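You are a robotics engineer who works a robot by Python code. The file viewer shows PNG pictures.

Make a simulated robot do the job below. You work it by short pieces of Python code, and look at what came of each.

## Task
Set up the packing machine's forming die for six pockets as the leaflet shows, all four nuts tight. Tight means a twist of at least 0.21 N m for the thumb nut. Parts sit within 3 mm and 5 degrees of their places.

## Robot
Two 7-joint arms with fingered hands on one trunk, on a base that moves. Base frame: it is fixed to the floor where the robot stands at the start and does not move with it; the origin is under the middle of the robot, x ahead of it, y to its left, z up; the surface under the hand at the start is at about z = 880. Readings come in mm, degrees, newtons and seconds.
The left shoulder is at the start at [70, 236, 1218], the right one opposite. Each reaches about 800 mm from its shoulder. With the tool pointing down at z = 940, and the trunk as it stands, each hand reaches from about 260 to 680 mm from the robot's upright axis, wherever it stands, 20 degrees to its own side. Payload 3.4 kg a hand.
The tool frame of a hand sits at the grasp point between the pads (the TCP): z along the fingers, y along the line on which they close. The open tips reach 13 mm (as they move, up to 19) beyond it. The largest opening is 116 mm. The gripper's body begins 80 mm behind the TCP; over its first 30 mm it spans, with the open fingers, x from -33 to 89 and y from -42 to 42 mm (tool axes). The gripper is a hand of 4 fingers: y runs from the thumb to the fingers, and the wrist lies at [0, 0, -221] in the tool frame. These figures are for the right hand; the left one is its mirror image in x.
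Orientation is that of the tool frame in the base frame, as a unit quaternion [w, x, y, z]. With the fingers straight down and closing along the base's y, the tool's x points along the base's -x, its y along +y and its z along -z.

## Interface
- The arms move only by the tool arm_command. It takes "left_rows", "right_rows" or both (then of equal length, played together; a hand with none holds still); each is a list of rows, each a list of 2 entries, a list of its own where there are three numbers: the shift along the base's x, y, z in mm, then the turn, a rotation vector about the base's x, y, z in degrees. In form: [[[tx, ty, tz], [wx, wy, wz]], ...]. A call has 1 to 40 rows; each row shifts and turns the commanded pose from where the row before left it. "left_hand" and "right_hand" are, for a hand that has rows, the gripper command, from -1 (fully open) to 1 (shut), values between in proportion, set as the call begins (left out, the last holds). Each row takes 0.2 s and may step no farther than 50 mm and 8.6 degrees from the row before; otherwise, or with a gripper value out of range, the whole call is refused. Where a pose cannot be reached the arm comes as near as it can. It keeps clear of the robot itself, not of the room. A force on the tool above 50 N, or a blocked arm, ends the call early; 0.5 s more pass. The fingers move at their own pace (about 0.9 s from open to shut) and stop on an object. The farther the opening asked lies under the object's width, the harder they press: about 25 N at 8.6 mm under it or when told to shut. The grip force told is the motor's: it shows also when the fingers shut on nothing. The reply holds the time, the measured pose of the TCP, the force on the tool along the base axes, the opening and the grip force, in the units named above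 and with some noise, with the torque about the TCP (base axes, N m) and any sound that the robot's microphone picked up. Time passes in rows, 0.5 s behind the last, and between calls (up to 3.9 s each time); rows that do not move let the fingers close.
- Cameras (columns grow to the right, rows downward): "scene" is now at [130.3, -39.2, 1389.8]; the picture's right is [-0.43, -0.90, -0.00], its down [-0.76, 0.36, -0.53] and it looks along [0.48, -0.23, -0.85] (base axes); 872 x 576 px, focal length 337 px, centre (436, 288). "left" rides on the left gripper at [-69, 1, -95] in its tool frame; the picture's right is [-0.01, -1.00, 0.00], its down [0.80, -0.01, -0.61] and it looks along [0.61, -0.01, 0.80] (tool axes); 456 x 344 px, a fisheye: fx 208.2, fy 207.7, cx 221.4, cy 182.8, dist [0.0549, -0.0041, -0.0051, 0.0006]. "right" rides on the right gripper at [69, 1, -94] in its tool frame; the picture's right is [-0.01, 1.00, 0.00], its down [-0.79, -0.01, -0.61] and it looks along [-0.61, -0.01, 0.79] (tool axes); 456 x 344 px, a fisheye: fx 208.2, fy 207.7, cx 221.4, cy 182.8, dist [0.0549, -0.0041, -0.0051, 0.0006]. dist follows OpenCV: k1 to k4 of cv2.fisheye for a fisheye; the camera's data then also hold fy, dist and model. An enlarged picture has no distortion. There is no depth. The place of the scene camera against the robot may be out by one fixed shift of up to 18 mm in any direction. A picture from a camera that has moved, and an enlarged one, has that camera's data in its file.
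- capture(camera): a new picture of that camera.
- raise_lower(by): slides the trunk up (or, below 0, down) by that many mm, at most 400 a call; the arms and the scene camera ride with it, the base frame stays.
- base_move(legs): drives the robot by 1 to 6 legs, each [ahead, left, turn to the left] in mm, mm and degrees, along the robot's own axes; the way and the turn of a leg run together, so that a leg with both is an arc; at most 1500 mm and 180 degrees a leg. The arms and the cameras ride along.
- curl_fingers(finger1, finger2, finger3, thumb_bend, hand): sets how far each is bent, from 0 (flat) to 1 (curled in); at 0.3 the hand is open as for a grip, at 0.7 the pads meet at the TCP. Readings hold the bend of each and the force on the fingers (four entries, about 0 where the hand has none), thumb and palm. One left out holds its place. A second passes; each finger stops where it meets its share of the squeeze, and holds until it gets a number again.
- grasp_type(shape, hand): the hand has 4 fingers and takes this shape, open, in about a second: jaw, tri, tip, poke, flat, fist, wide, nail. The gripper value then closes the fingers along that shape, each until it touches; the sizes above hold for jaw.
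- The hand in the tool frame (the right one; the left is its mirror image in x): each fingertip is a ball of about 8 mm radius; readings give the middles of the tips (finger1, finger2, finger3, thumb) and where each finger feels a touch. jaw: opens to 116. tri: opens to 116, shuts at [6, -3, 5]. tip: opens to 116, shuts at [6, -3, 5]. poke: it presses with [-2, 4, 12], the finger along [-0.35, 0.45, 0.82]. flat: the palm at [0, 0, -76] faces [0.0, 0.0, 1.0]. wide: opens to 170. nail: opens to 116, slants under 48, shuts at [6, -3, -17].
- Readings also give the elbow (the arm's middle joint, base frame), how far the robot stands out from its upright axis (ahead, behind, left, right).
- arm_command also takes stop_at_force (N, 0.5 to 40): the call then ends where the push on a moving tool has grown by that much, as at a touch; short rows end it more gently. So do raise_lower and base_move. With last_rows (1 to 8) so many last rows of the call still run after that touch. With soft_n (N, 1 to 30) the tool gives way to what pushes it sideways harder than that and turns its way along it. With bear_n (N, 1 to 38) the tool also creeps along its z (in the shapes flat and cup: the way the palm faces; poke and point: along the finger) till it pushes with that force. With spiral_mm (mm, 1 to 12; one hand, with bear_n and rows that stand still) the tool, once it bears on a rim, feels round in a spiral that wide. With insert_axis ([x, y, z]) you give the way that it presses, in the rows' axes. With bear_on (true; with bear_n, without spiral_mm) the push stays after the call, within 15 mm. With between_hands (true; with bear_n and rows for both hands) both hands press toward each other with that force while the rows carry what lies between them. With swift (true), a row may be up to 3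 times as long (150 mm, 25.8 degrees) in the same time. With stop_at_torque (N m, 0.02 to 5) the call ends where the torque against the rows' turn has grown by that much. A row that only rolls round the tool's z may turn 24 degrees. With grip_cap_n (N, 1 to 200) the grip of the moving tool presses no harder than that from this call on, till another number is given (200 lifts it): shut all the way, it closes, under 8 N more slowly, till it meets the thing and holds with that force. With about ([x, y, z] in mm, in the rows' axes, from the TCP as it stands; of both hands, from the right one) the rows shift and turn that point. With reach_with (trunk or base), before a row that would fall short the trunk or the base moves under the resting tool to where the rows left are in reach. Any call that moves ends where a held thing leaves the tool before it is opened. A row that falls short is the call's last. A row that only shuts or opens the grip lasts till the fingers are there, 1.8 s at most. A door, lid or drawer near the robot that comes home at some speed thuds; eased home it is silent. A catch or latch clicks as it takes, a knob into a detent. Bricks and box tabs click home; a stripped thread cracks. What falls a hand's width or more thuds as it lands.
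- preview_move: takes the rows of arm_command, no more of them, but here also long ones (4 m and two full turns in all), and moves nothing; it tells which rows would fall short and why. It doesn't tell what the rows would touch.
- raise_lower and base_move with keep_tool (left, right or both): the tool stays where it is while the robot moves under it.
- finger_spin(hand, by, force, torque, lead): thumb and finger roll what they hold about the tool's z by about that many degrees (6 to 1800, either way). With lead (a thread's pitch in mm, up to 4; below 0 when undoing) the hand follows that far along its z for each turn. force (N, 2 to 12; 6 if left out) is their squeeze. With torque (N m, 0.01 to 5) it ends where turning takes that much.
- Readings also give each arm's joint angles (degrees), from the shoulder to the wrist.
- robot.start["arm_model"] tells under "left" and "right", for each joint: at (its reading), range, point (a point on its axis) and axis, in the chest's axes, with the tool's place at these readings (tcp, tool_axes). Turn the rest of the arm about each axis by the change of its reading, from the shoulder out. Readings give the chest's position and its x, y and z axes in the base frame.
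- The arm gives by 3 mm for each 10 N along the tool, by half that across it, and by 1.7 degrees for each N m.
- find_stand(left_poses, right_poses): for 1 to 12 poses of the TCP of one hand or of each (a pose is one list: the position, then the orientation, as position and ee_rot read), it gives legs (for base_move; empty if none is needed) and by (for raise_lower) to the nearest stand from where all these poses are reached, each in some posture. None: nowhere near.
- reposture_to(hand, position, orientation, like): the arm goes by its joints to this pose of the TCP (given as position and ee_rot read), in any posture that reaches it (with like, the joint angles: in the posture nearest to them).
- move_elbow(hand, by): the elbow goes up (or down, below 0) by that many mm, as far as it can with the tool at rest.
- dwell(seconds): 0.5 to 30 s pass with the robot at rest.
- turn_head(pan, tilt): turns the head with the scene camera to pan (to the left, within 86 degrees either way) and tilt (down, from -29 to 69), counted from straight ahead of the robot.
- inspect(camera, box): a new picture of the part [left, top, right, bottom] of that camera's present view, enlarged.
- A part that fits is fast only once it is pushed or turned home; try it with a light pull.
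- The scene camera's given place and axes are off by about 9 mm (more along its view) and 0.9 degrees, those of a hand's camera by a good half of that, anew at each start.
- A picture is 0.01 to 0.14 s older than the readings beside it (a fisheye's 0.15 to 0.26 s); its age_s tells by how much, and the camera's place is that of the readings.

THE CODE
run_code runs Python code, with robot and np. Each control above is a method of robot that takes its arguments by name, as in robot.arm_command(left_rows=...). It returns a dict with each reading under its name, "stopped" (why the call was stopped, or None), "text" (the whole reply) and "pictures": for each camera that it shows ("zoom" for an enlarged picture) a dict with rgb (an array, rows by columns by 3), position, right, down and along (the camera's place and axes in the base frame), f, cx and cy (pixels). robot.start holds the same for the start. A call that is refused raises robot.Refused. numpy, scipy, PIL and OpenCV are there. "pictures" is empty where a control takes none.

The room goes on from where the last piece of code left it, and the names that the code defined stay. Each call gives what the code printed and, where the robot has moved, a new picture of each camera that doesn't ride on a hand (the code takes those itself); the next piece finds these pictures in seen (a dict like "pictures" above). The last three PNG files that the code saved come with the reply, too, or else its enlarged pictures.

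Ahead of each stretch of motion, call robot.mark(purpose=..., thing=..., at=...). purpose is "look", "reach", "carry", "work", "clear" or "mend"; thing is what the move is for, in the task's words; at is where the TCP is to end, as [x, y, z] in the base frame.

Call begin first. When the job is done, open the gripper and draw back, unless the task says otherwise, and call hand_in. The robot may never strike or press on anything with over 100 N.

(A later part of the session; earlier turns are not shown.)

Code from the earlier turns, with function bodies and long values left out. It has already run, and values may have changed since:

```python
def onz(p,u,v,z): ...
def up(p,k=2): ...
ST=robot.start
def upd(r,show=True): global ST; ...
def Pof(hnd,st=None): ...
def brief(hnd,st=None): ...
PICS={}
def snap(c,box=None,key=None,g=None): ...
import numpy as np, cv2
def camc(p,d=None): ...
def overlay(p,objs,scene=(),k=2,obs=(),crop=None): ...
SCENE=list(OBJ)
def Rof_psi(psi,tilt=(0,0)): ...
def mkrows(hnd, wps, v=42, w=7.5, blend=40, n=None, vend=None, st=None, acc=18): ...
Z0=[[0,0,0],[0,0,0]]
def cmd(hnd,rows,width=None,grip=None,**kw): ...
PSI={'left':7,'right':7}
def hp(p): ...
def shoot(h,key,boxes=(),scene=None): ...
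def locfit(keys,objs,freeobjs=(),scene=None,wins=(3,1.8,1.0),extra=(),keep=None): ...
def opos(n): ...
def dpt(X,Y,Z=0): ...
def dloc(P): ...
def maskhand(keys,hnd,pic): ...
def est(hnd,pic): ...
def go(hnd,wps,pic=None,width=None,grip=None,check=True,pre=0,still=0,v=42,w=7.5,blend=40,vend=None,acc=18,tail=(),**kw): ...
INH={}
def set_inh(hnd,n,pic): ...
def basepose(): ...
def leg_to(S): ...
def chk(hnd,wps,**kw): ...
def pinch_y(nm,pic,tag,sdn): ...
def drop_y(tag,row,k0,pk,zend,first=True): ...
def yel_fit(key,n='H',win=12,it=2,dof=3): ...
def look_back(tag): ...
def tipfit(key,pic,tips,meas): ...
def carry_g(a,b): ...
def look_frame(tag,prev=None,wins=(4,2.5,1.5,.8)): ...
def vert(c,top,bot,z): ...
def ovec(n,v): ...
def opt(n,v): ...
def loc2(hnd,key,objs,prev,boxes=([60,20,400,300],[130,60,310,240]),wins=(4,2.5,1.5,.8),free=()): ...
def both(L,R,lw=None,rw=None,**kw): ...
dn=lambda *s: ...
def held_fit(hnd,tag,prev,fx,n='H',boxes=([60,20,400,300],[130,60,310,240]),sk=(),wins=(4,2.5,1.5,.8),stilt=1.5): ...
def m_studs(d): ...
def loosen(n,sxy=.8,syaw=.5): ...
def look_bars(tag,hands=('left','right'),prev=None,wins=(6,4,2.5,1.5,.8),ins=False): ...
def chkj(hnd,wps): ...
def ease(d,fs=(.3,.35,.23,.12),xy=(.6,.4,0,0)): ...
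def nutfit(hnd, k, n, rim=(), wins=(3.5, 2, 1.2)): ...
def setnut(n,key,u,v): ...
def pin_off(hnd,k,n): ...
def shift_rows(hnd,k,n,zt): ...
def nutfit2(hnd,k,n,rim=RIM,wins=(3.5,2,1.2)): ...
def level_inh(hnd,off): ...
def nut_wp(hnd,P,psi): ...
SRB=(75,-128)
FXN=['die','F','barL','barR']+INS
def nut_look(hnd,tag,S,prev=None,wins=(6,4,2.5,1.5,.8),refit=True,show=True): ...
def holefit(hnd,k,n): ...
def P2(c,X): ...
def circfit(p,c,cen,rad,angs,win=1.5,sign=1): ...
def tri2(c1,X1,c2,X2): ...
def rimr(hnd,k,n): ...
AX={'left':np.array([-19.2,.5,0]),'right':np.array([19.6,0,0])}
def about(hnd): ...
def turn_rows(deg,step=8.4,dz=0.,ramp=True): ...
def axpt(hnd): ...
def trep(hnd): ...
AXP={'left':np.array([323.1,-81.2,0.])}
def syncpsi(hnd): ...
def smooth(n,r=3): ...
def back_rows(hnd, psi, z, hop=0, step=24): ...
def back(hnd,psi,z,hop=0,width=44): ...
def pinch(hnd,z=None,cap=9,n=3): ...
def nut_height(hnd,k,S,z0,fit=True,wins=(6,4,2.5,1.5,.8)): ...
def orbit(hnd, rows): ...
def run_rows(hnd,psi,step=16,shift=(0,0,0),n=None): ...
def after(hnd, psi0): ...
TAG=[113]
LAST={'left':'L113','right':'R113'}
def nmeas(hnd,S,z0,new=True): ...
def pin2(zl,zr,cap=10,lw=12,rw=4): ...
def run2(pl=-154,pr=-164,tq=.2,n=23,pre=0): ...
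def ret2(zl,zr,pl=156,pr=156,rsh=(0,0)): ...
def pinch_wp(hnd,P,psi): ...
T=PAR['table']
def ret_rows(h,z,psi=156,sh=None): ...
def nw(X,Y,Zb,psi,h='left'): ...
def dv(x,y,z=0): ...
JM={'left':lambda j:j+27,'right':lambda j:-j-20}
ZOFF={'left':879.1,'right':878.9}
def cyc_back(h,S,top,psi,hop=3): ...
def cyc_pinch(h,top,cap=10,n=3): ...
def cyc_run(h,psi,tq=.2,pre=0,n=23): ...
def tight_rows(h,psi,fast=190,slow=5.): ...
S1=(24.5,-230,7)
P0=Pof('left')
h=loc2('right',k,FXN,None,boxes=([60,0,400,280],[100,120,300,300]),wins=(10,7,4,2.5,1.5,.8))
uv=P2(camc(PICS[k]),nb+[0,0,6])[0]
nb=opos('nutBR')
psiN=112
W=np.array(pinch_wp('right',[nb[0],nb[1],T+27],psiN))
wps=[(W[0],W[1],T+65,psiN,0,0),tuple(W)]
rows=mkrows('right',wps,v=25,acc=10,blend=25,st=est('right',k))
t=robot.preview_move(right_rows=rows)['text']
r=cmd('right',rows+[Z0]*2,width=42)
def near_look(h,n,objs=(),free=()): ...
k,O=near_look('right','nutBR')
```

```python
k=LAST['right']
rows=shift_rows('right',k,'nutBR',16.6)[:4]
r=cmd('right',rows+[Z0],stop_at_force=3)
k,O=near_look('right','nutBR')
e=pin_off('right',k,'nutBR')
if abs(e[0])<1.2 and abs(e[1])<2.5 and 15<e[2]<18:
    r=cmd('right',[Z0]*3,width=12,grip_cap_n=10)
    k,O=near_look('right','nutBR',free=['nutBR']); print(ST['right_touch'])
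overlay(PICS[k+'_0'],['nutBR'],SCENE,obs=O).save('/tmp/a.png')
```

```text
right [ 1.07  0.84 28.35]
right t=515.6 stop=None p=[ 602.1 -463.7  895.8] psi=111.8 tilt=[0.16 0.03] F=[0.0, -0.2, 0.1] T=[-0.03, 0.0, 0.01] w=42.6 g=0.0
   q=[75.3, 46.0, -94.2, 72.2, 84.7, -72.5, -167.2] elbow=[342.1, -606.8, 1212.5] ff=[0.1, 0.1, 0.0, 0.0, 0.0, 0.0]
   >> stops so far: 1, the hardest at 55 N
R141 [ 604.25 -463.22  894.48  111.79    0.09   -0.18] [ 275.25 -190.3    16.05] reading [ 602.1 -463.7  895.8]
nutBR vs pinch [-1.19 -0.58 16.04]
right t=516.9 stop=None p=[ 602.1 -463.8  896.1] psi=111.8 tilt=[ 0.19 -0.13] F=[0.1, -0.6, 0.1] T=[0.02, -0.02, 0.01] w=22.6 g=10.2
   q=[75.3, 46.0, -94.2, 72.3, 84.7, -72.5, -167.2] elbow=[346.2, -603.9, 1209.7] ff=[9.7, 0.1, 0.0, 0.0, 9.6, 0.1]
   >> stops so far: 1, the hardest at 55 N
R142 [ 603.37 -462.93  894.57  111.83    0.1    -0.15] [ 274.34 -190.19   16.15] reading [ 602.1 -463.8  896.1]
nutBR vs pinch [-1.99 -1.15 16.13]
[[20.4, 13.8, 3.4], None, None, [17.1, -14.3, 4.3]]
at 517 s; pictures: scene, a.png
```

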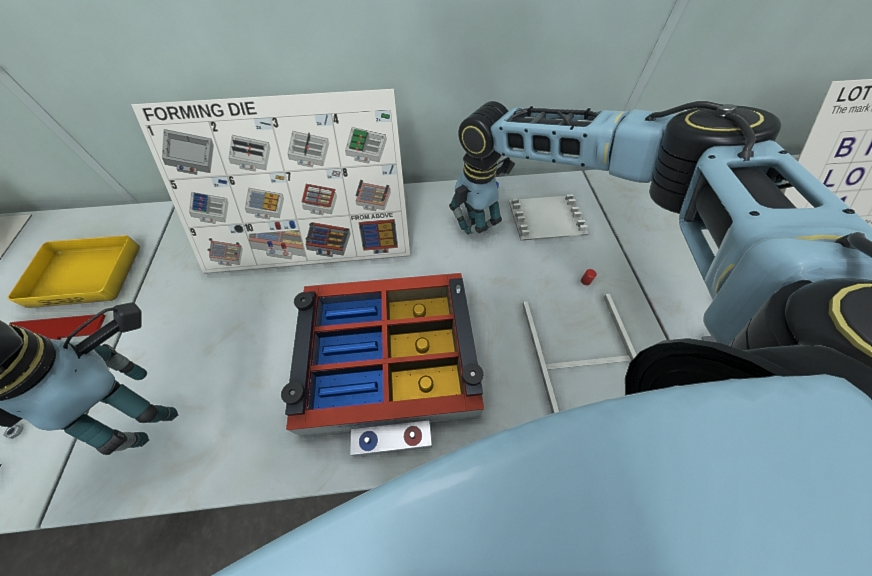

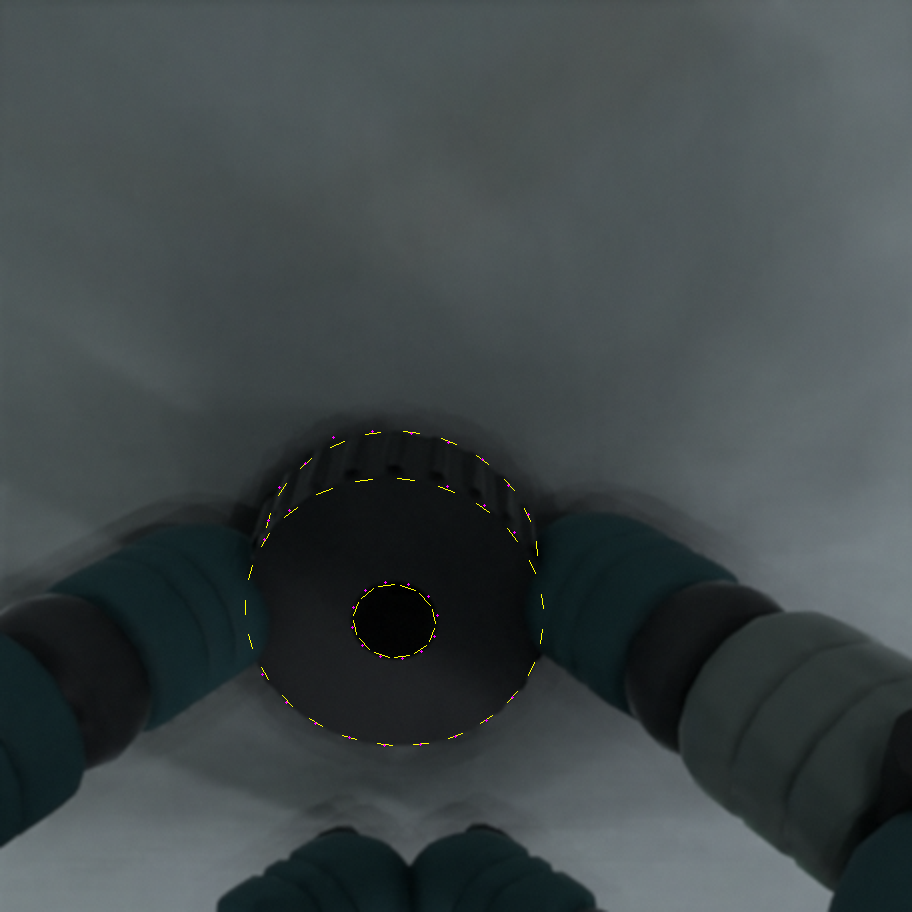

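```python
k=LAST['right']; set_inh('right','nutBR',k); print(INH['right'][2])
def nwr(X,Y,Zb,psi): return nw(X,Y,Zb,psi,'right')
for ps in (135,145,155,165):
    wps=[nwr(280,-205,45,112),nwr(215,-180,95,115),nwr(100,-137,100,ps-4),nwr(SRB[0],SRB[1],93,ps),nwr(SRB[0],SRB[1],87.3,ps)]
    rows=mkrows('right',wps,v=26,blend=25,acc=9,st=est('right',k)); print(ps,len(rows),robot.preview_move(right_rows=rows)['text'][:130].replace('\n','|'))
```

```text
[17.01  0.65 16.13]
135 14 every row is in reach|right fingertips at the last pose, as now bent (base frame): [[407.0, -379.0, 979.0], [389.0, -343.0, 984.0]
145 14 every row is in reach|right fingertips at the last pose, as now bent (base frame): [[409.0, -381.0, 980.0], [385.0, -348.0, 984.0]
155 14 every row is in reach|right fingertips at the last pose, as now bent (base frame): [[412.0, -382.0, 980.0], [383.0, -354.0, 984.0]
165 15 right hand would fall short: row 11, 12 (row 11: joint 7 at its end (1 is at the shoulder); short by 4.0 mm and 1.0 degrees; anoth
at 517 s; pictures: scene
```

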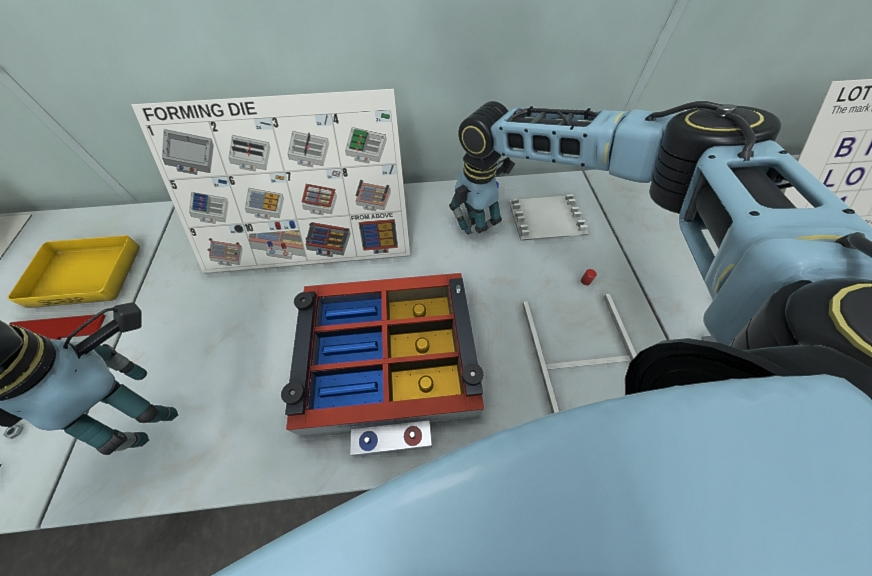

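```python
SCENE.remove('nutBR'); ps=150
wps=[nwr(280,-205,45,112),nwr(215,-180,95,115),nwr(100,-137,100,ps-4),nwr(SRB[0],SRB[1],93,ps),nwr(SRB[0],SRB[1],87.5,ps)]
robot.mark(purpose='carry',thing='fourth thumb nut',at=[float(x) for x in wps[-1][:3]])
r=go('right',wps,pic=k,v=26,blend=25,acc=9,still=3)
TAG[0]+=1
k,e,img=nut_look('right',str(TAG[0]),SRB,prev=LAST['right']); LAST['right']=k; img.save('/tmp/b.png'); up(PICS[k+'_0'],2).save('/tmp/a.png')
```

```text
right t=521.3 stop=None p=[ 403.4 -353.6  984.2] psi=149.9 tilt=[0.06 0.22] F=[1.1, -0.1, 0.2] T=[0.01, 0.03, -0.03] w=22.3 g=10.1
   q=[82.1, 56.9, -94.8, 128.3, 79.6, -83.8, -160.7] elbow=[317.0, -646.5, 1242.9] ff=[9.1, 0.0, 0.0, 0.0, 9.1, 0.0]
   >> stops so far: 1, the hardest at 55 N
 hole n 26 med 0.04
right nut bottom vs stud [-0.12 -0.19 85.86] tilt [0.17 0.26] in hand [17.33  0.6  16.13]
at 521 s; pictures: scene, b.png, a.png
```

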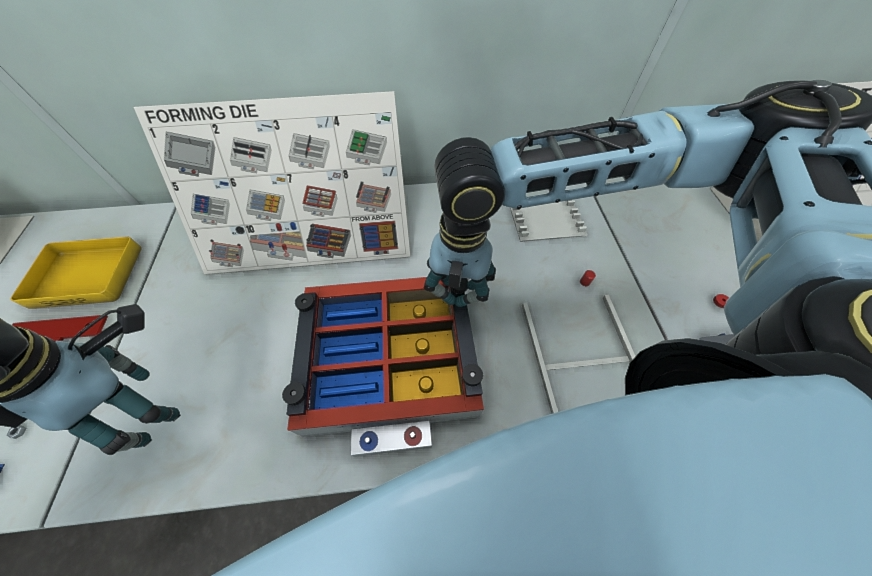

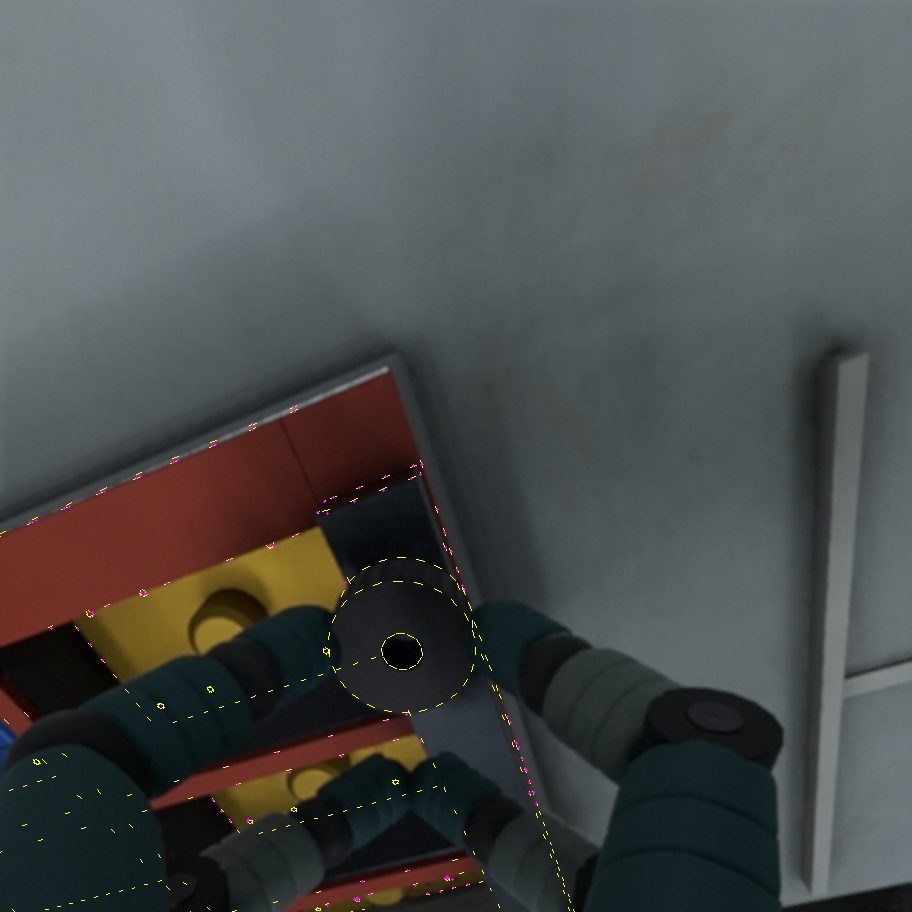

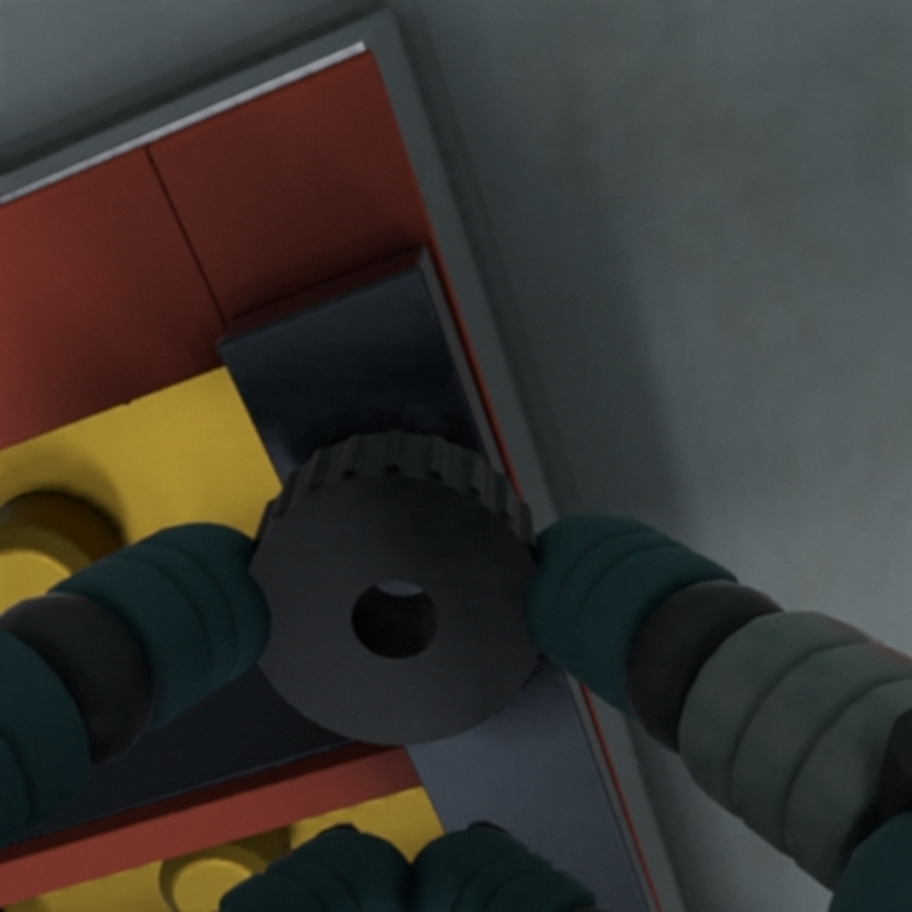

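```python
r=cmd('right',dn(*[.8]*10)+[Z0]*2,stop_at_force=2.8)
TAG[0]+=1
k,e,img=nut_look('right',str(TAG[0]),SRB,prev=LAST['right'],refit=False); LAST['right']=k
up(PICS[k+'_0'],2).save('/tmp/a.png')
```

```text
right t=524.1 stop=stopped in row 12 (right hand): the force on the tool changed by as much as was asked; the commanded pose now lies on the row's line, as far along as the tool got p=[ 404.2 -355.2  974.2] psi=149.9 tilt=[0.06 0.22] F=[-0.1, 0.3, -1.8] T=[0.0, 0.06, -0.02] w=22.2 g=9.7
   q=[81.2, 56.6, -95.4, 127.7, 78.4, -83.0, -160.7] elbow=[319.0, -645.9, 1239.6] ff=[8.9, 0.0, 0.0, 0.0, 9.8, 0.0]
   >> stops so far: 1, the hardest at 55 N
right nut bottom vs stud [ 0.13 -0.08 77.57] tilt [0.17 0.19] in hand [17.33  0.6  16.13]
at 524 s; pictures: scene, a.png
```

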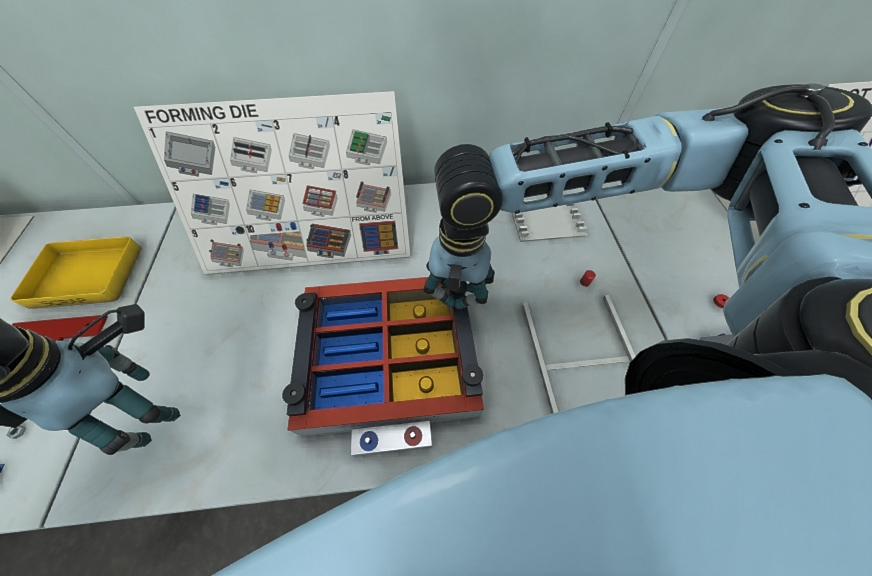

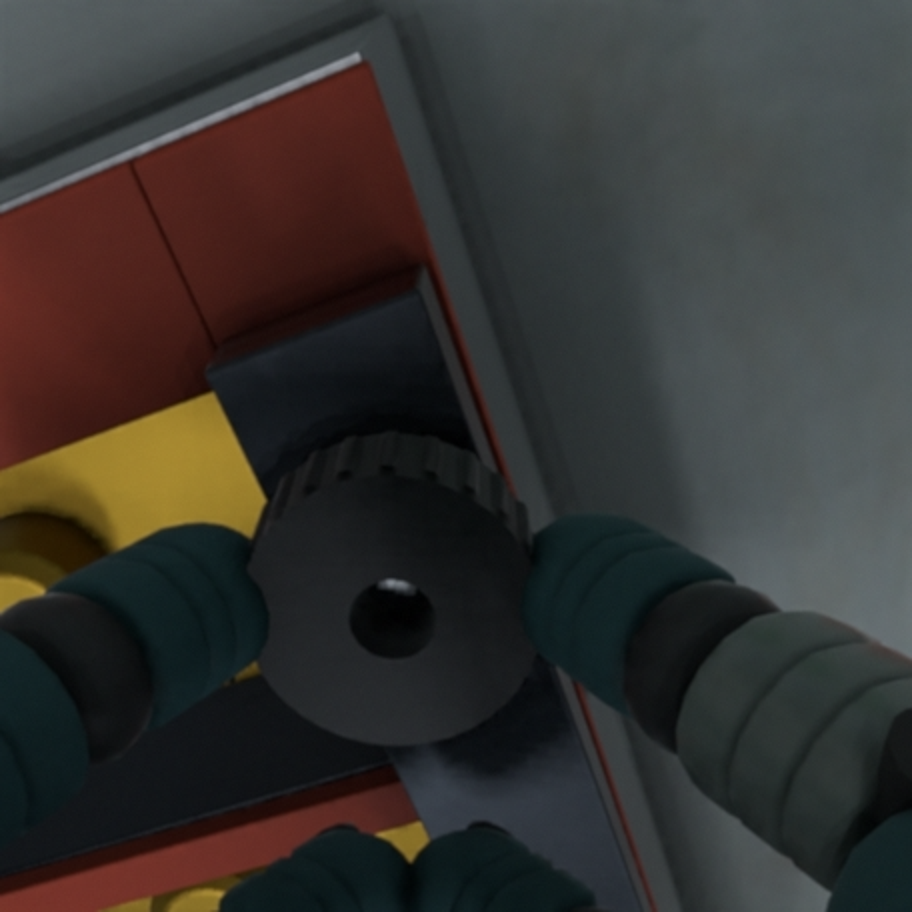

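```python
robot.mark(purpose='work',thing='fourth thumb nut',at=[404,-355,974])
AX['right']=np.array([18.,-.8,0]); AXP['right']=axpt('right')*[1,1,0]; print(AXP['right']); PSI['right']=150; JM['right']=lambda j:-j-11
rows=turn_rows(-310,step=8.4); print(len(rows))
r=cmd('right',rows+[Z0]*(40-len(rows)),about=about('right'),bear_n=2.5,stop_at_torque=.16)
after('right',JM['right']); trep('right'); print(PSI)
kl,zl,Al=nmeas('right',SRB,91.2); up(PICS[kl+'_0'],2).save('/tmp/a.png')
```

```text
[ 420.17 -363.54    0.  ]
38
right t=532.8 stop=None p=[ 402.9 -369.2  974.1] psi=-160.0 tilt=[-0.11 -0.02] F=[-1.5, 1.6, 1.5] T=[0.02, -0.02, 0.06] w=21.9 g=10.1
   q=[56.4, 58.3, -69.8, 128.7, 71.1, -93.5, 143.8] elbow=[290.5, -652.8, 1185.3] ff=[8.3, 0.0, 0.0, 0.0, 10.5, 0.0]
   >> stops so far: 1, the hardest at 55 N
   axis [ 419.5 -362.3  974.1] F [-1.79  1.91  1.88] Tz about the nut 0.016
{'left': np.float64(-56.71792689226006), 'right': np.float64(-159.96413105133524)}
R145 nut top Z 90.90 (side 0.4) hand Z 94.41
   nut top in hand [17.23 -0.39  3.46]  axis in readings [ 419.  -362.9  970.6] AXP [ 420.17 -363.54] tilt est [-0.11  0.13]
at 533 s; pictures: scene, a.png
```

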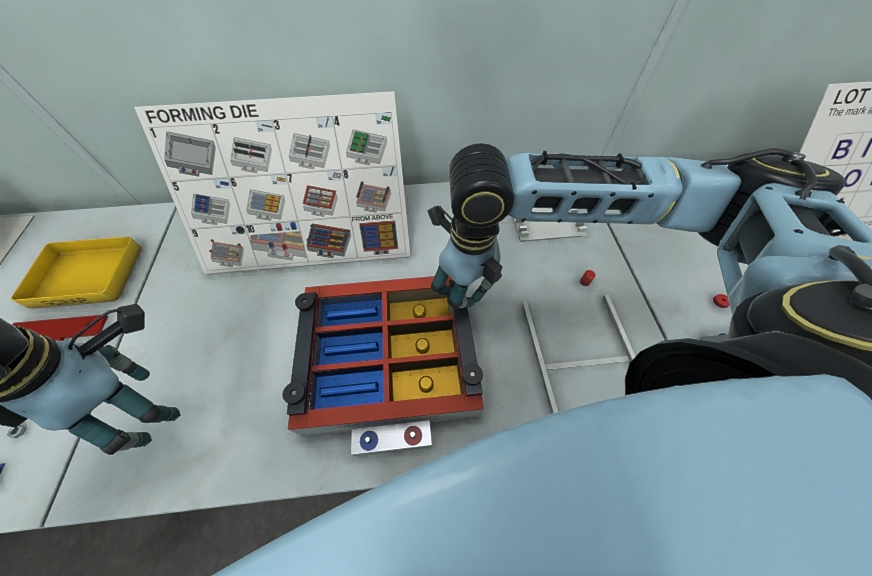

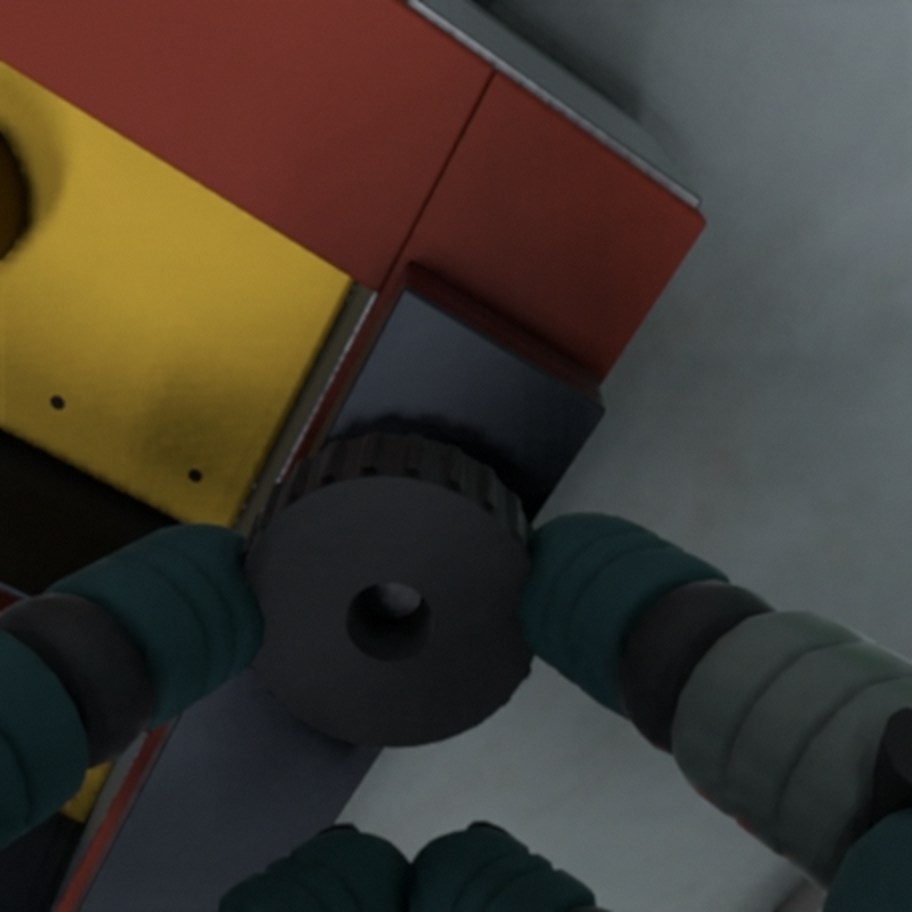

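```python
AXP['right']=np.array([419.8,-362.8,0]); AX['right']=np.array([19.,0.,0]); ZOFF['right']=879.7
def cyc_pinch(h,top,cap=10,n=3):
    z=max(top+3.4,91.4)+ZOFF[h]; e=AXP[h]-axpt(h); e[2]=z-axpt(h)[2]
    if np.hypot(*e[:2])<.7: e[:2]=0
    if abs(e[2])<.5: e[2]=0
    r=cmd(h,[[(e*.7).tolist(),[0,0,0]]]+[Z0]*(n-1),width=(12 if cap<12 else 6),grip_cap_n=cap); trep(h)
top=91.0
for i in range(2):
    top=cyc_back('right',SRB,top,152); cyc_pinch('right',top); cyc_run('right',-176); top-=1.14
up(snap('right',[150,60,290,200]),1).save('/tmp/a.png')
```

```text
right t=537.6 stop=None p=[ 404.6 -355.2  972.8] psi=151.9 tilt=[-0.22  0.06] F=[-0.4, -0.4, -0.6] T=[0.0, 0.0, -0.01] w=44.0 g=0.1
   q=[74.2, 56.6, -88.3, 127.6, 76.0, -86.4, -163.5] elbow=[315.0, -641.8, 1223.3] ff=[0.1, 0.0, 0.1, 0.1, 0.1, 0.0]
   >> stops so far: 1, the hardest at 55 N
   axis [ 421.4 -364.2  972.8] F [ 0.12 -0.09 -0.18] Tz about the nut -0.010
R146 nut top Z 90.50 (side -0.2) hand Z 93.15
   nut top in hand [16.54  0.9   2.64]  axis in readings [ 418.8 -363.8  970.2] AXP [ 419.8 -362.8] tilt est [-0.03  0.06]
right t=538.8 stop=None p=[ 403.5 -354.1  973. ] psi=151.9 tilt=[-0.31  0.19] F=[0.0, -1.7, -0.5] T=[0.0, 0.03, -0.02] w=22.1 g=10.4
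   q=[74.1, 56.4, -88.3, 127.7, 76.0, -86.4, -163.1] elbow=[313.8, -643.4, 1221.6] ff=[9.2, 0.1, 0.0, 0.0, 9.2, 0.1]
   >> stops so far: 1, the hardest at 55 N
   axis [ 420.3 -363.1  973. ] F [0.47 0.12 0.16] Tz about the nut -0.026
right t=544.0 stop=None p=[ 401.3 -363.6  971.6] psi=-176.0 tilt=[-0.01  0.23] F=[1.0, -0.6, 1.0] T=[-0.02, 0.01, 0.02] w=21.2 g=10.0
   q=[54.7, 56.7, -68.4, 128.9, 70.1, -94.8, 160.7] elbow=[293.3, -648.6, 1176.2] ff=[9.8, 0.1, 0.0, 0.1, 9.4, 0.1]
   >> stops so far: 1, the hardest at 55 N
   axis [ 420.3 -362.3  971.5] F [ 1.  -0.6  1. ] Tz about the nut 0.033
right t=548.9 stop=None p=[ 401.  -354.5  972.2] psi=152.0 tilt=[-0.11  0.03] F=[-0.2, 0.6, 0.2] T=[0.01, 0.0, 0.01] w=44.9 g=0.2
   q=[72.6, 56.5, -87.6, 127.9, 74.9, -86.4, -163.3] elbow=[311.5, -644.9, 1223.1] ff=[0.0, 0.0, 0.1, 0.1, 0.0, 0.0]
   >> stops so far: 1, the hardest at 55 N
   axis [ 417.8 -363.4  972.2] F [-0.49 -0.14  0.01] Tz about the nut 0.017
R147 nut top Z 89.06 (side -0.4) hand Z 92.29
   nut top in hand [19.   -0.06  3.2 ]  axis in readings [ 417.8 -363.4  969. ] AXP [ 419.71 -362.51] tilt est [0.05 0.07]
right t=550.1 stop=None p=[ 402.6 -352.4  972.8] psi=151.9 tilt=[-0.11  0.03] F=[-0.1, -1.4, 0.9] T=[0.02, 0.04, -0.05] w=23.5 g=10.1
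   q=[72.7, 56.2, -87.5, 127.5, 75.0, -86.5, -163.2] elbow=[316.5, -644.7, 1222.7] ff=[9.1, 0.0, 0.1, 0.0, 8.0, 0.0]
   >> stops so far: 1, the hardest at 55 N
   axis [ 419.4 -361.4  972.8] F [-0.47 -0.57 -0.02] Tz about the nut -0.036
right t=555.4 stop=None p=[ 399.5 -362.7  971.1] psi=-175.8 tilt=[-0.12  0.22] F=[-0.9, -2.1, 0.8] T=[-0.02, -0.03, 0.02] w=22.4 g=9.9
   q=[52.4, 55.9, -66.4, 128.6, 69.1, -95.9, 160.2] elbow=[290.7, -646.8, 1173.3] ff=[10.3, 0.1, 0.0, 0.0, 8.2, 0.0]
   >> stops so far: 1, the hardest at 55 N
   axis [ 418.4 -361.3  971. ] F [-0.9 -2.1  0.8] Tz about the nut 0.059
at 555 s; pictures: scene, a.png
```

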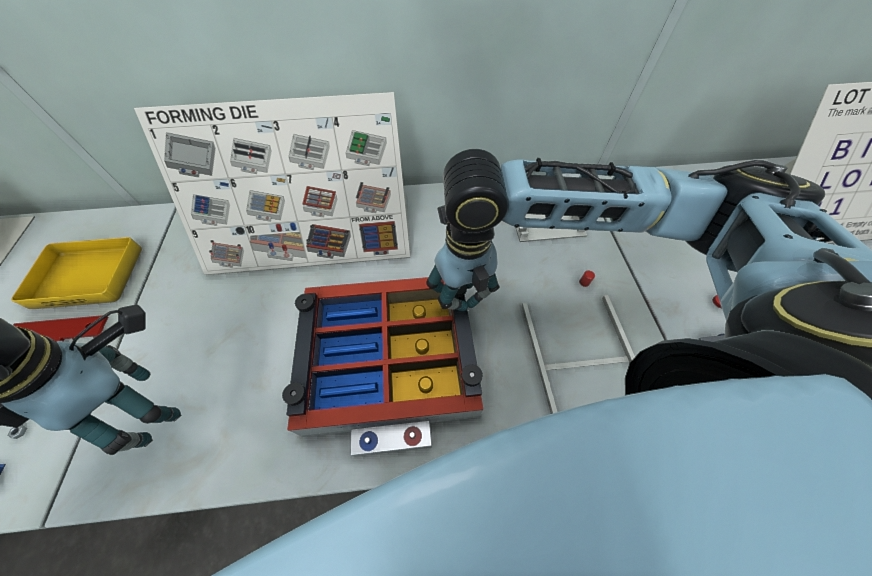

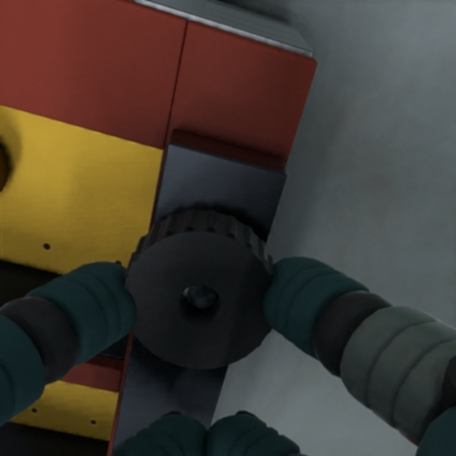

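```python
top=max(top,88.6)
top=cyc_back('right',SRB,top,152); cyc_pinch('right',max(top,88.6)); cyc_run('right',-176); top-=1.14
top=cyc_back('right',SRB,88.2,152); print(top)
```

```text
right t=560.4 stop=None p=[ 403.1 -352.9  972.3] psi=152.0 tilt=[-0.25 -0.06] F=[0.6, -0.2, -0.3] T=[-0.05, 0.03, 0.01] w=43.8 g=0.0
   q=[71.7, 56.3, -86.5, 127.5, 74.7, -86.9, -163.7] elbow=[311.2, -644.5, 1218.5] ff=[0.0, 0.0, 0.0, 0.0, 0.0, 0.1]
   >> stops so far: 1, the hardest at 55 N
   axis [ 419.9 -361.8  972.4] F [-0.57 -0.04 -0.13] Tz about the nut 0.016
R148 nut top Z 88.10 (side -0.2) hand Z 92.41
   nut top in hand [17.33  1.65  4.31]  axis in readings [ 417.6 -362.5  968. ] AXP [ 419.17 -362.15] tilt est [ 0.08 -0.04]
right t=561.8 stop=None p=[ 403.5 -353.7  973.1] psi=151.9 tilt=[-0.11  0.03] F=[0.7, 0.2, 0.5] T=[0.07, 0.0, -0.03] w=22.4 g=9.6
   q=[71.6, 56.4, -86.5, 127.5, 74.6, -86.8, -163.6] elbow=[315.3, -643.6, 1219.2] ff=[9.1, 0.0, 0.1, 0.0, 9.2, 0.0]
   >> stops so far: 1, the hardest at 55 N
   axis [ 420.3 -362.7  973.1] F [ 0.29 -0.26  0.01] Tz about the nut -0.028
right t=567.0 stop=None p=[ 401.9 -363.5  970. ] psi=-176.0 tilt=[0.1  0.35] F=[-1.6, -0.3, 1.5] T=[0.0, 0.04, 0.01] w=21.9 g=9.8
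   q=[53.3, 56.3, -66.8, 128.7, 69.8, -95.6, 160.3] elbow=[291.9, -648.6, 1172.9] ff=[9.4, 0.1, 0.0, 0.0, 10.0, 0.0]
   >> stops so far: 1, the hardest at 55 N
   axis [ 420.9 -362.2  969.9] F [-1.6 -0.3  1.5] Tz about the nut 0.014
right t=572.0 stop=None p=[ 402.6 -352.7  973.2] psi=152.3 tilt=[-0.11  0.03] F=[-0.2, -0.1, 0.3] T=[0.01, -0.02, -0.02] w=44.2 g=0.0
   q=[70.9, 56.2, -86.0, 127.8, 74.4, -87.2, -163.6] elbow=[316.1, -641.0, 1218.9] ff=[0.0, 0.0, 0.0, 0.0, 0.0, 0.1]
   >> stops so far: 1, the hardest at 55 N
   axis [ 419.4 -361.5  973.2] F [-0.39  0.16  0.35] Tz about the nut -0.019
R149 nut top Z 86.90 (side -0.2) hand Z 92.25
   nut top in hand [20.05  0.91  5.31]  axis in readings [ 419.9 -362.8  967.9] AXP [ 418.82 -361.54] tilt est [0.03 0.12]
86.89999999999974
at 572 s; pictures: scene, 1334_zoom.png, 1335_zoom.png, 1336_zoom.png
```

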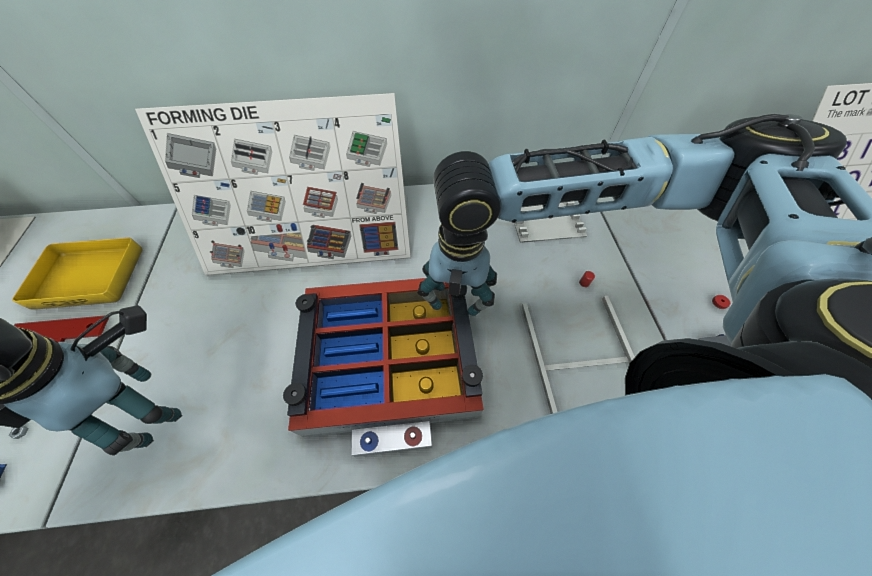

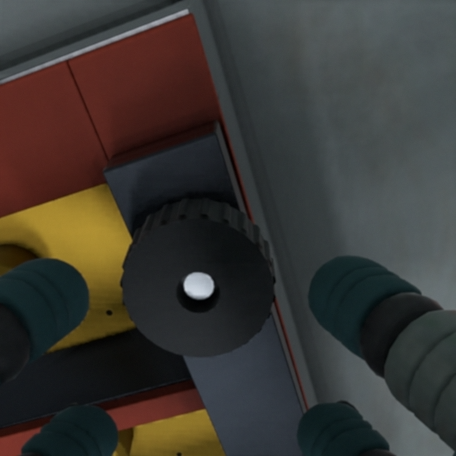

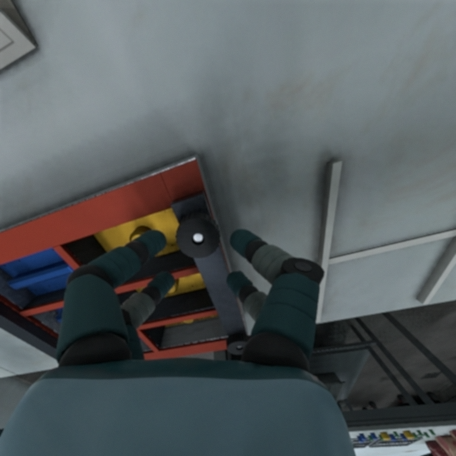

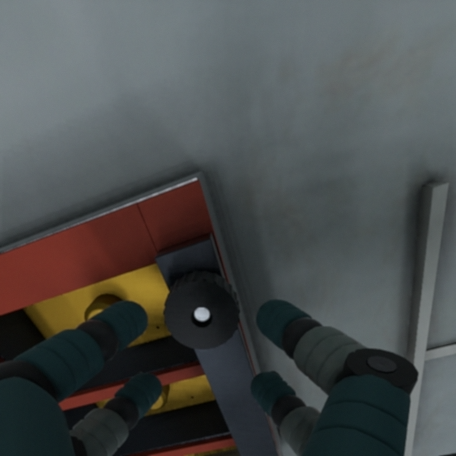

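```python
robot.mark(purpose='work',thing='fourth thumb nut (tighten)',at=[404,-372,971])
AXP['right']=np.array([419.8,-362.,0])
cyc_pinch('right',88.4,cap=20,n=4)
rows=tight_rows('right',152-292,fast=180); print(len(rows))
r=cmd('right',rows[:40],swift=True,stop_at_torque=.36); after('right',JM['right']); trep('right'); print(ST['right_touch'],PSI)
```

```text
right t=573.9 stop=None p=[ 403.1 -352.2  973. ] psi=152.2 tilt=[-0.22  0.05] F=[1.2, 0.5, 0.0] T=[-0.01, 0.01, 0.01] w=18.3 g=20.1
   q=[70.9, 56.2, -86.0, 127.8, 74.3, -87.2, -163.5] elbow=[316.1, -641.0, 1218.9] ff=[18.2, 0.0, 0.1, 0.0, 20.5, 0.0]
   >> stops so far: 1, the hardest at 55 N
   axis [ 419.9 -361.1  973. ] F [0.72 1.07 0.38] Tz about the nut -0.014
39
right t=582.3 stop=None p=[ 404.9 -373.9  971.9] psi=-139.5 tilt=[-0.23  0.28] F=[3.0, -1.7, 0.2] T=[-0.06, -0.01, 0.24] w=16.9 g=20.1
   q=[54.7, 58.6, -68.0, 128.9, 70.8, -94.4, 122.7] elbow=[289.2, -657.7, 1182.6] ff=[20.8, 0.1, 0.1, 0.0, 17.4, 0.0]
   >> stops so far: 1, the hardest at 55 N
   axis [ 419.3 -361.6  971.8] F [ 3.  -1.7  0.2] Tz about the nut 0.302
[[18.3, 14.5, 4.4], None, None, [18.3, -13.2, 3.1]] {'left': np.float64(-56.71792689226006), 'right': np.float64(-139.5049969831248)}
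at 582 s; pictures: scene
```

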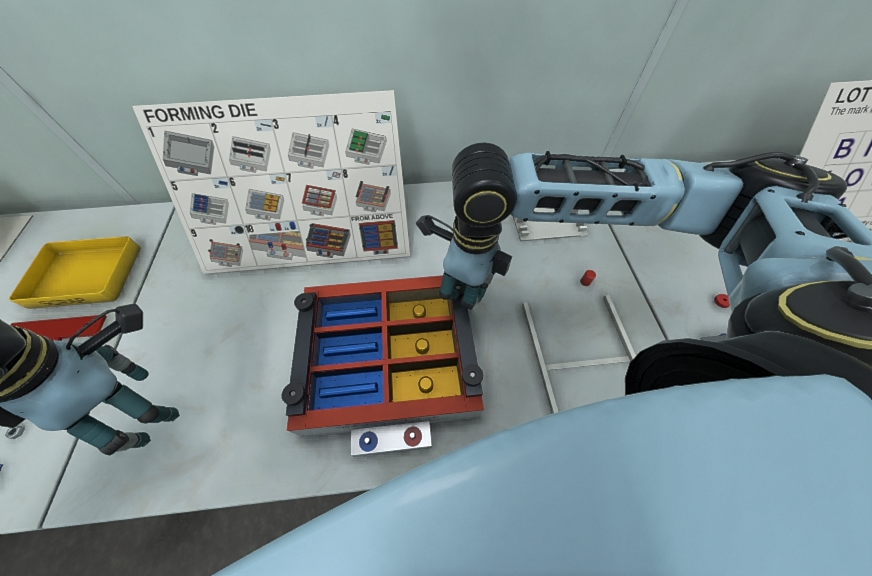

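```python
r=cmd('right',turn_rows(-10,step=3.4,ramp=False)+[Z0]*2,about=about('right'),stop_at_torque=.12); after('right',JM['right']); trep('right')
kl,zl,Al=nmeas('right',SRB,86.8)
p=snap('scene',[235,212,315,272],key='s_leaf10'); up(p,1).save('/tmp/a.png')
p=snap('scene',[295,212,405,265],key='s_leaf11'); up(p,1).save('/tmp/b.png')
p=snap('scene',[340,405,440,470],key='s_pins'); up(p,1).save('/tmp/c.png')
```

```text
right t=584.0 stop=None p=[ 401.7 -372.1  971.8] psi=-149.6 tilt=[-0.2  0.3] F=[1.8, -3.5, -1.0] T=[-0.01, 0.04, 0.25] w=15.6 g=19.2
   q=[54.4, 58.2, -68.2, 129.1, 70.3, -94.2, 133.4] elbow=[289.1, -651.1, 1184.3] ff=[21.8, 0.0, 0.1, 0.0, 18.3, 0.0]
   >> stops so far: 1, the hardest at 55 N
   axis [ 418.1 -362.5  971.7] F [ 2.41 -2.57 -0.26] Tz about the nut 0.315
R150 nut top Z 86.40 (side -0.0) hand Z 92.72
   nut top in hand [18.86  1.34  6.15]  axis in readings [ 418.6 -363.7  965.5] AXP [ 419.8 -362. ] tilt est [-0.34  0.41]
at 584 s; pictures: scene, a.png, b.png, c.png
```

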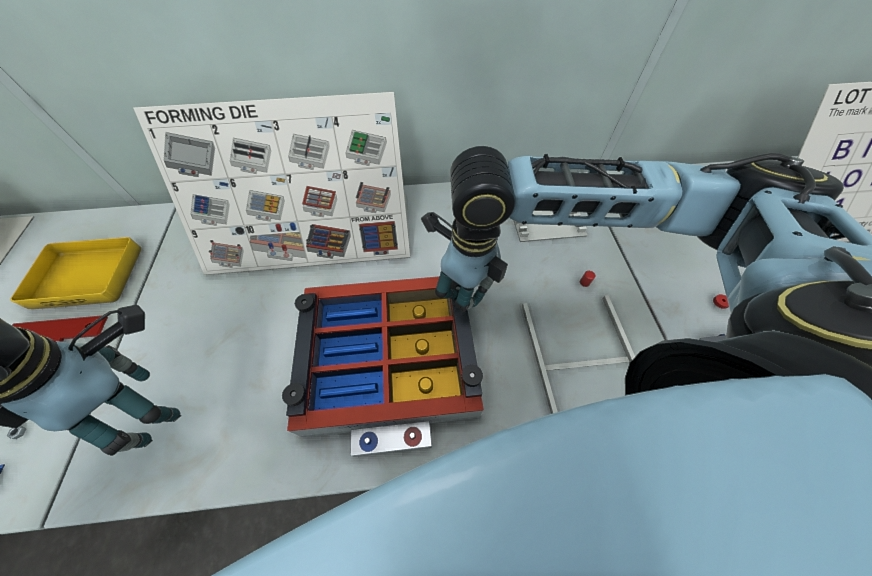

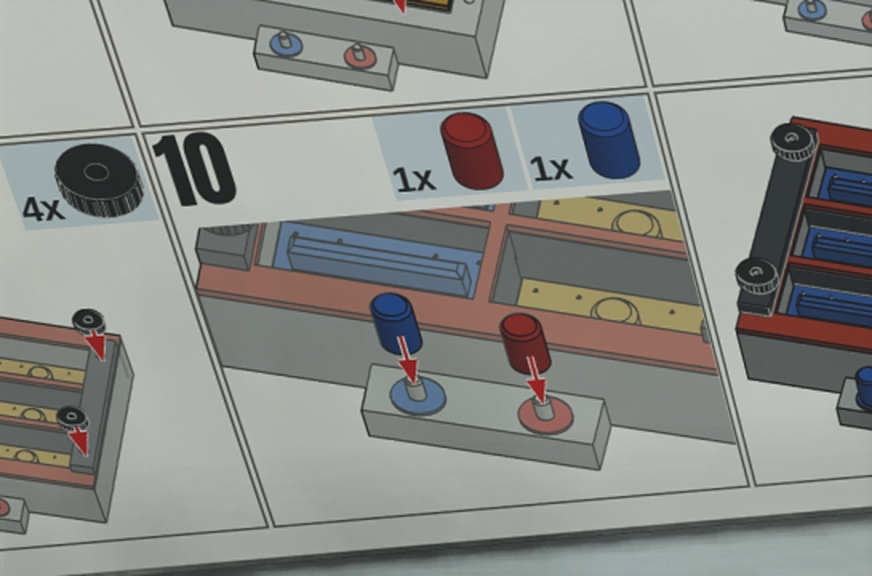

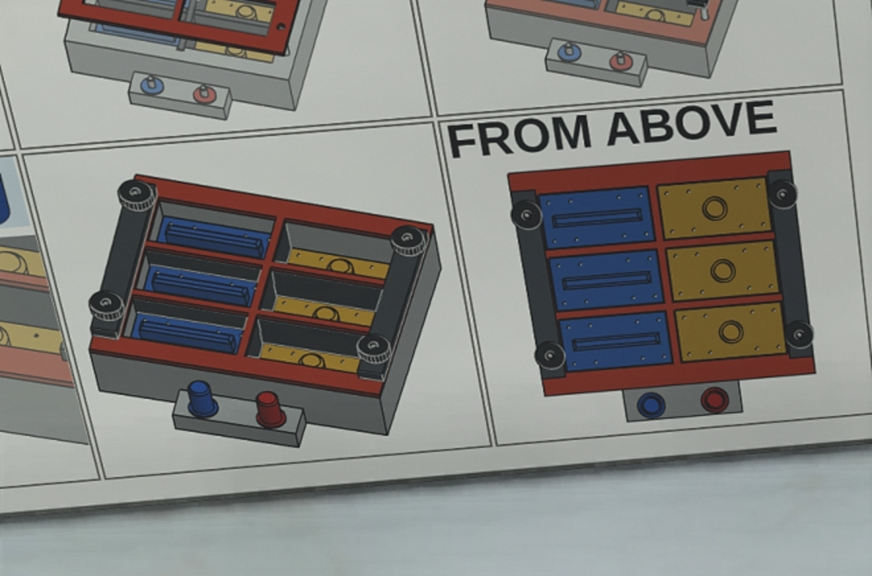

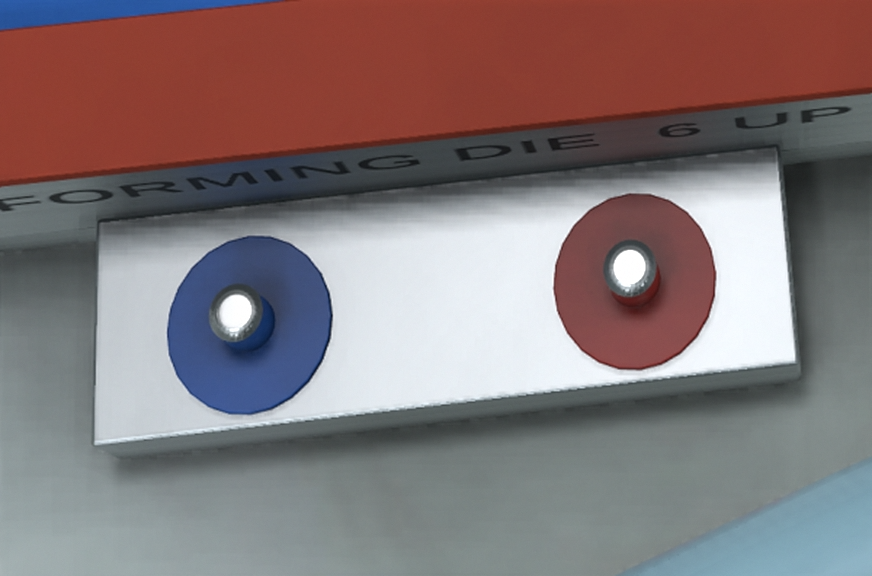

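```python
p=snap('scene',[400,150,620,300],key='s_far'); up(p,2).save('/tmp/a.png')
c=camc(PICS['R139_0'])
print('table back edge (hand pic)',[dloc(onz(c,u/2,v/2,T-1.4)).round(0) for u,v in ((127,3),(80,205),(40,340),(3,470))])
cb=opos('capB'); cr=opos('capR'); print(dloc(cb),dloc(cr),cb,cr)
def q_of(psi):
    q=Rof_psi(psi).as_quat(); return [q[3],*q[:3]]
for ps in (90,105,120):
    W=pinch_wp('right',[cb[0],cb[1],T+30],ps)
    rows=[[[0,0,40],[0,0,0]]]+[[((np.array(W[:3])+[0,0,70]-Pof('right')-[0,0,40])/5).tolist(),[0,0,(ps-PSI['right'])/5]]]*5+[[[0,0,-70],[0,0,0]]]
    print(ps,np.round(W[:3]),robot.preview_move(right_rows=rows)['text'][:330].replace('\n','|'))
for Y in (33,-33):
  for ps in (168.7,-191.3):
    W=pinch_wp('right',dpt(-139,Y,54),ps)
    rows=[[[0,0,40],[0,0,0]]]+[[((np.array(W[:3])+[0,0,70]-Pof('right')-[0,0,40])/6).tolist(),[0,0,(ps-PSI['right'])/6]]]*6+[[[0,0,-70],[0,0,0]]]
    print(Y,ps,np.round(W[:3]),robot.preview_move(right_rows=rows)['text'][:420].replace('\n','|'))
Ps=[list(pinch_wp('right',dpt(-139,Y,Z),168.7)[:3])+q_of(168.7) for Y in (33,-33) for Z in (54,90)]
print(robot.find_stand(right_poses=[[float(x) for x in p] for p in Ps])['text'])
```

```text
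table back edge (hand pic) [array([ 438., -253.,   -1.]), array([ 435., -178.,   -1.]), array([436., -94.,  -1.]), array([437.,  35.,  -1.])]
[ 381.59 -258.78    0.  ] [ 113.9  -394.65    0.  ] [ 695.04 -551.28  878.42] [ 405.85 -631.84  878.42]
90 [ 697. -532.  908.] right hand would fall short: row 6, 7 (row 6: joint 7 at its end (1 is at the shoulder); short by 7.0 mm and 4.0 degrees; the last pose is in reach with the trunk moved by -100.0 mm; with reach_with the robot looks for a place from which the rows are in reach)|right fingertips at the last pose, as now bent (base frame): [[680.0,
105 [ 692. -532.  908.] right hand would fall short: row 6, 7 (row 6: joint 7 at its end (1 is at the shoulder); short by 15.0 mm and 11.0 degrees; the last pose is in reach with the trunk moved by -50.0 mm; with reach_with the robot looks for a place from which the rows are in reach)|right fingertips at the last pose, as now bent (base frame): [[680.0
120 [ 687. -534.  908.] right hand would fall short: row 6, 7 (row 6: joint 7 at its end (1 is at the shoulder); short by 26.0 mm and 21.0 degrees; the last pose is in reach with the trunk moved by -50.0 mm; with reach_with the robot looks for a place from which the rows are in reach)|right fingertips at the last pose, as now bent (base frame): [[682.0
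33 168.7 [ 224. -157.  932.] every row is in reach|right fingertips at the last pose, as now bent (base frame): [[239.0, -176.0, 929.0], [204.0, -156.0, 932.0], [206.0, -148.0, 932.0], [244.0, -145.0, 929.0]]
33 -191.3 [ 224. -157.  932.] right hand would fall short: row 6, 7, 8 (row 6: the arm would meet the robot's body; short by 16.0 mm and 2.0 degrees; another posture of the arm reaches the last pose; with reach_with the robot looks for a place from which the rows are in reach)|right fingertips at the last pose, as now bent (base frame): [[239.0, -176.0, 929.0], [204.0, -156.0, 932.0], [206.0, -148.0, 932.0], [244.0, -145.0, 929.0]]
-33 168.7 [ 211. -222.  932.] every row is in reach|right fingertips at the last pose, as now bent (base frame): [[225.0, -241.0, 929.0], [191.0, -221.0, 932.0], [192.0, -213.0, 932.0], [231.0, -210.0, 929.0]]
-33 -191.3 [ 211. -222.  932.] right hand would fall short: row 7, 8 (row 7: joint 5, 7 at its end (1 is at the shoulder); short by 32.0 mm and 5.0 degrees; another posture of the arm reaches the last pose; with reach_with the robot looks for a place from which the rows are in reach)|right fingertips at the last pose, as now bent (base frame): [[225.0, -241.0, 929.0], [191.0, -221.0, 932.0], [192.0, -213.0, 932.0], [231.0, -210.0, 929.0]]
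legs: []
by: 0.0
at 584 s; pictures: scene, a.png
```

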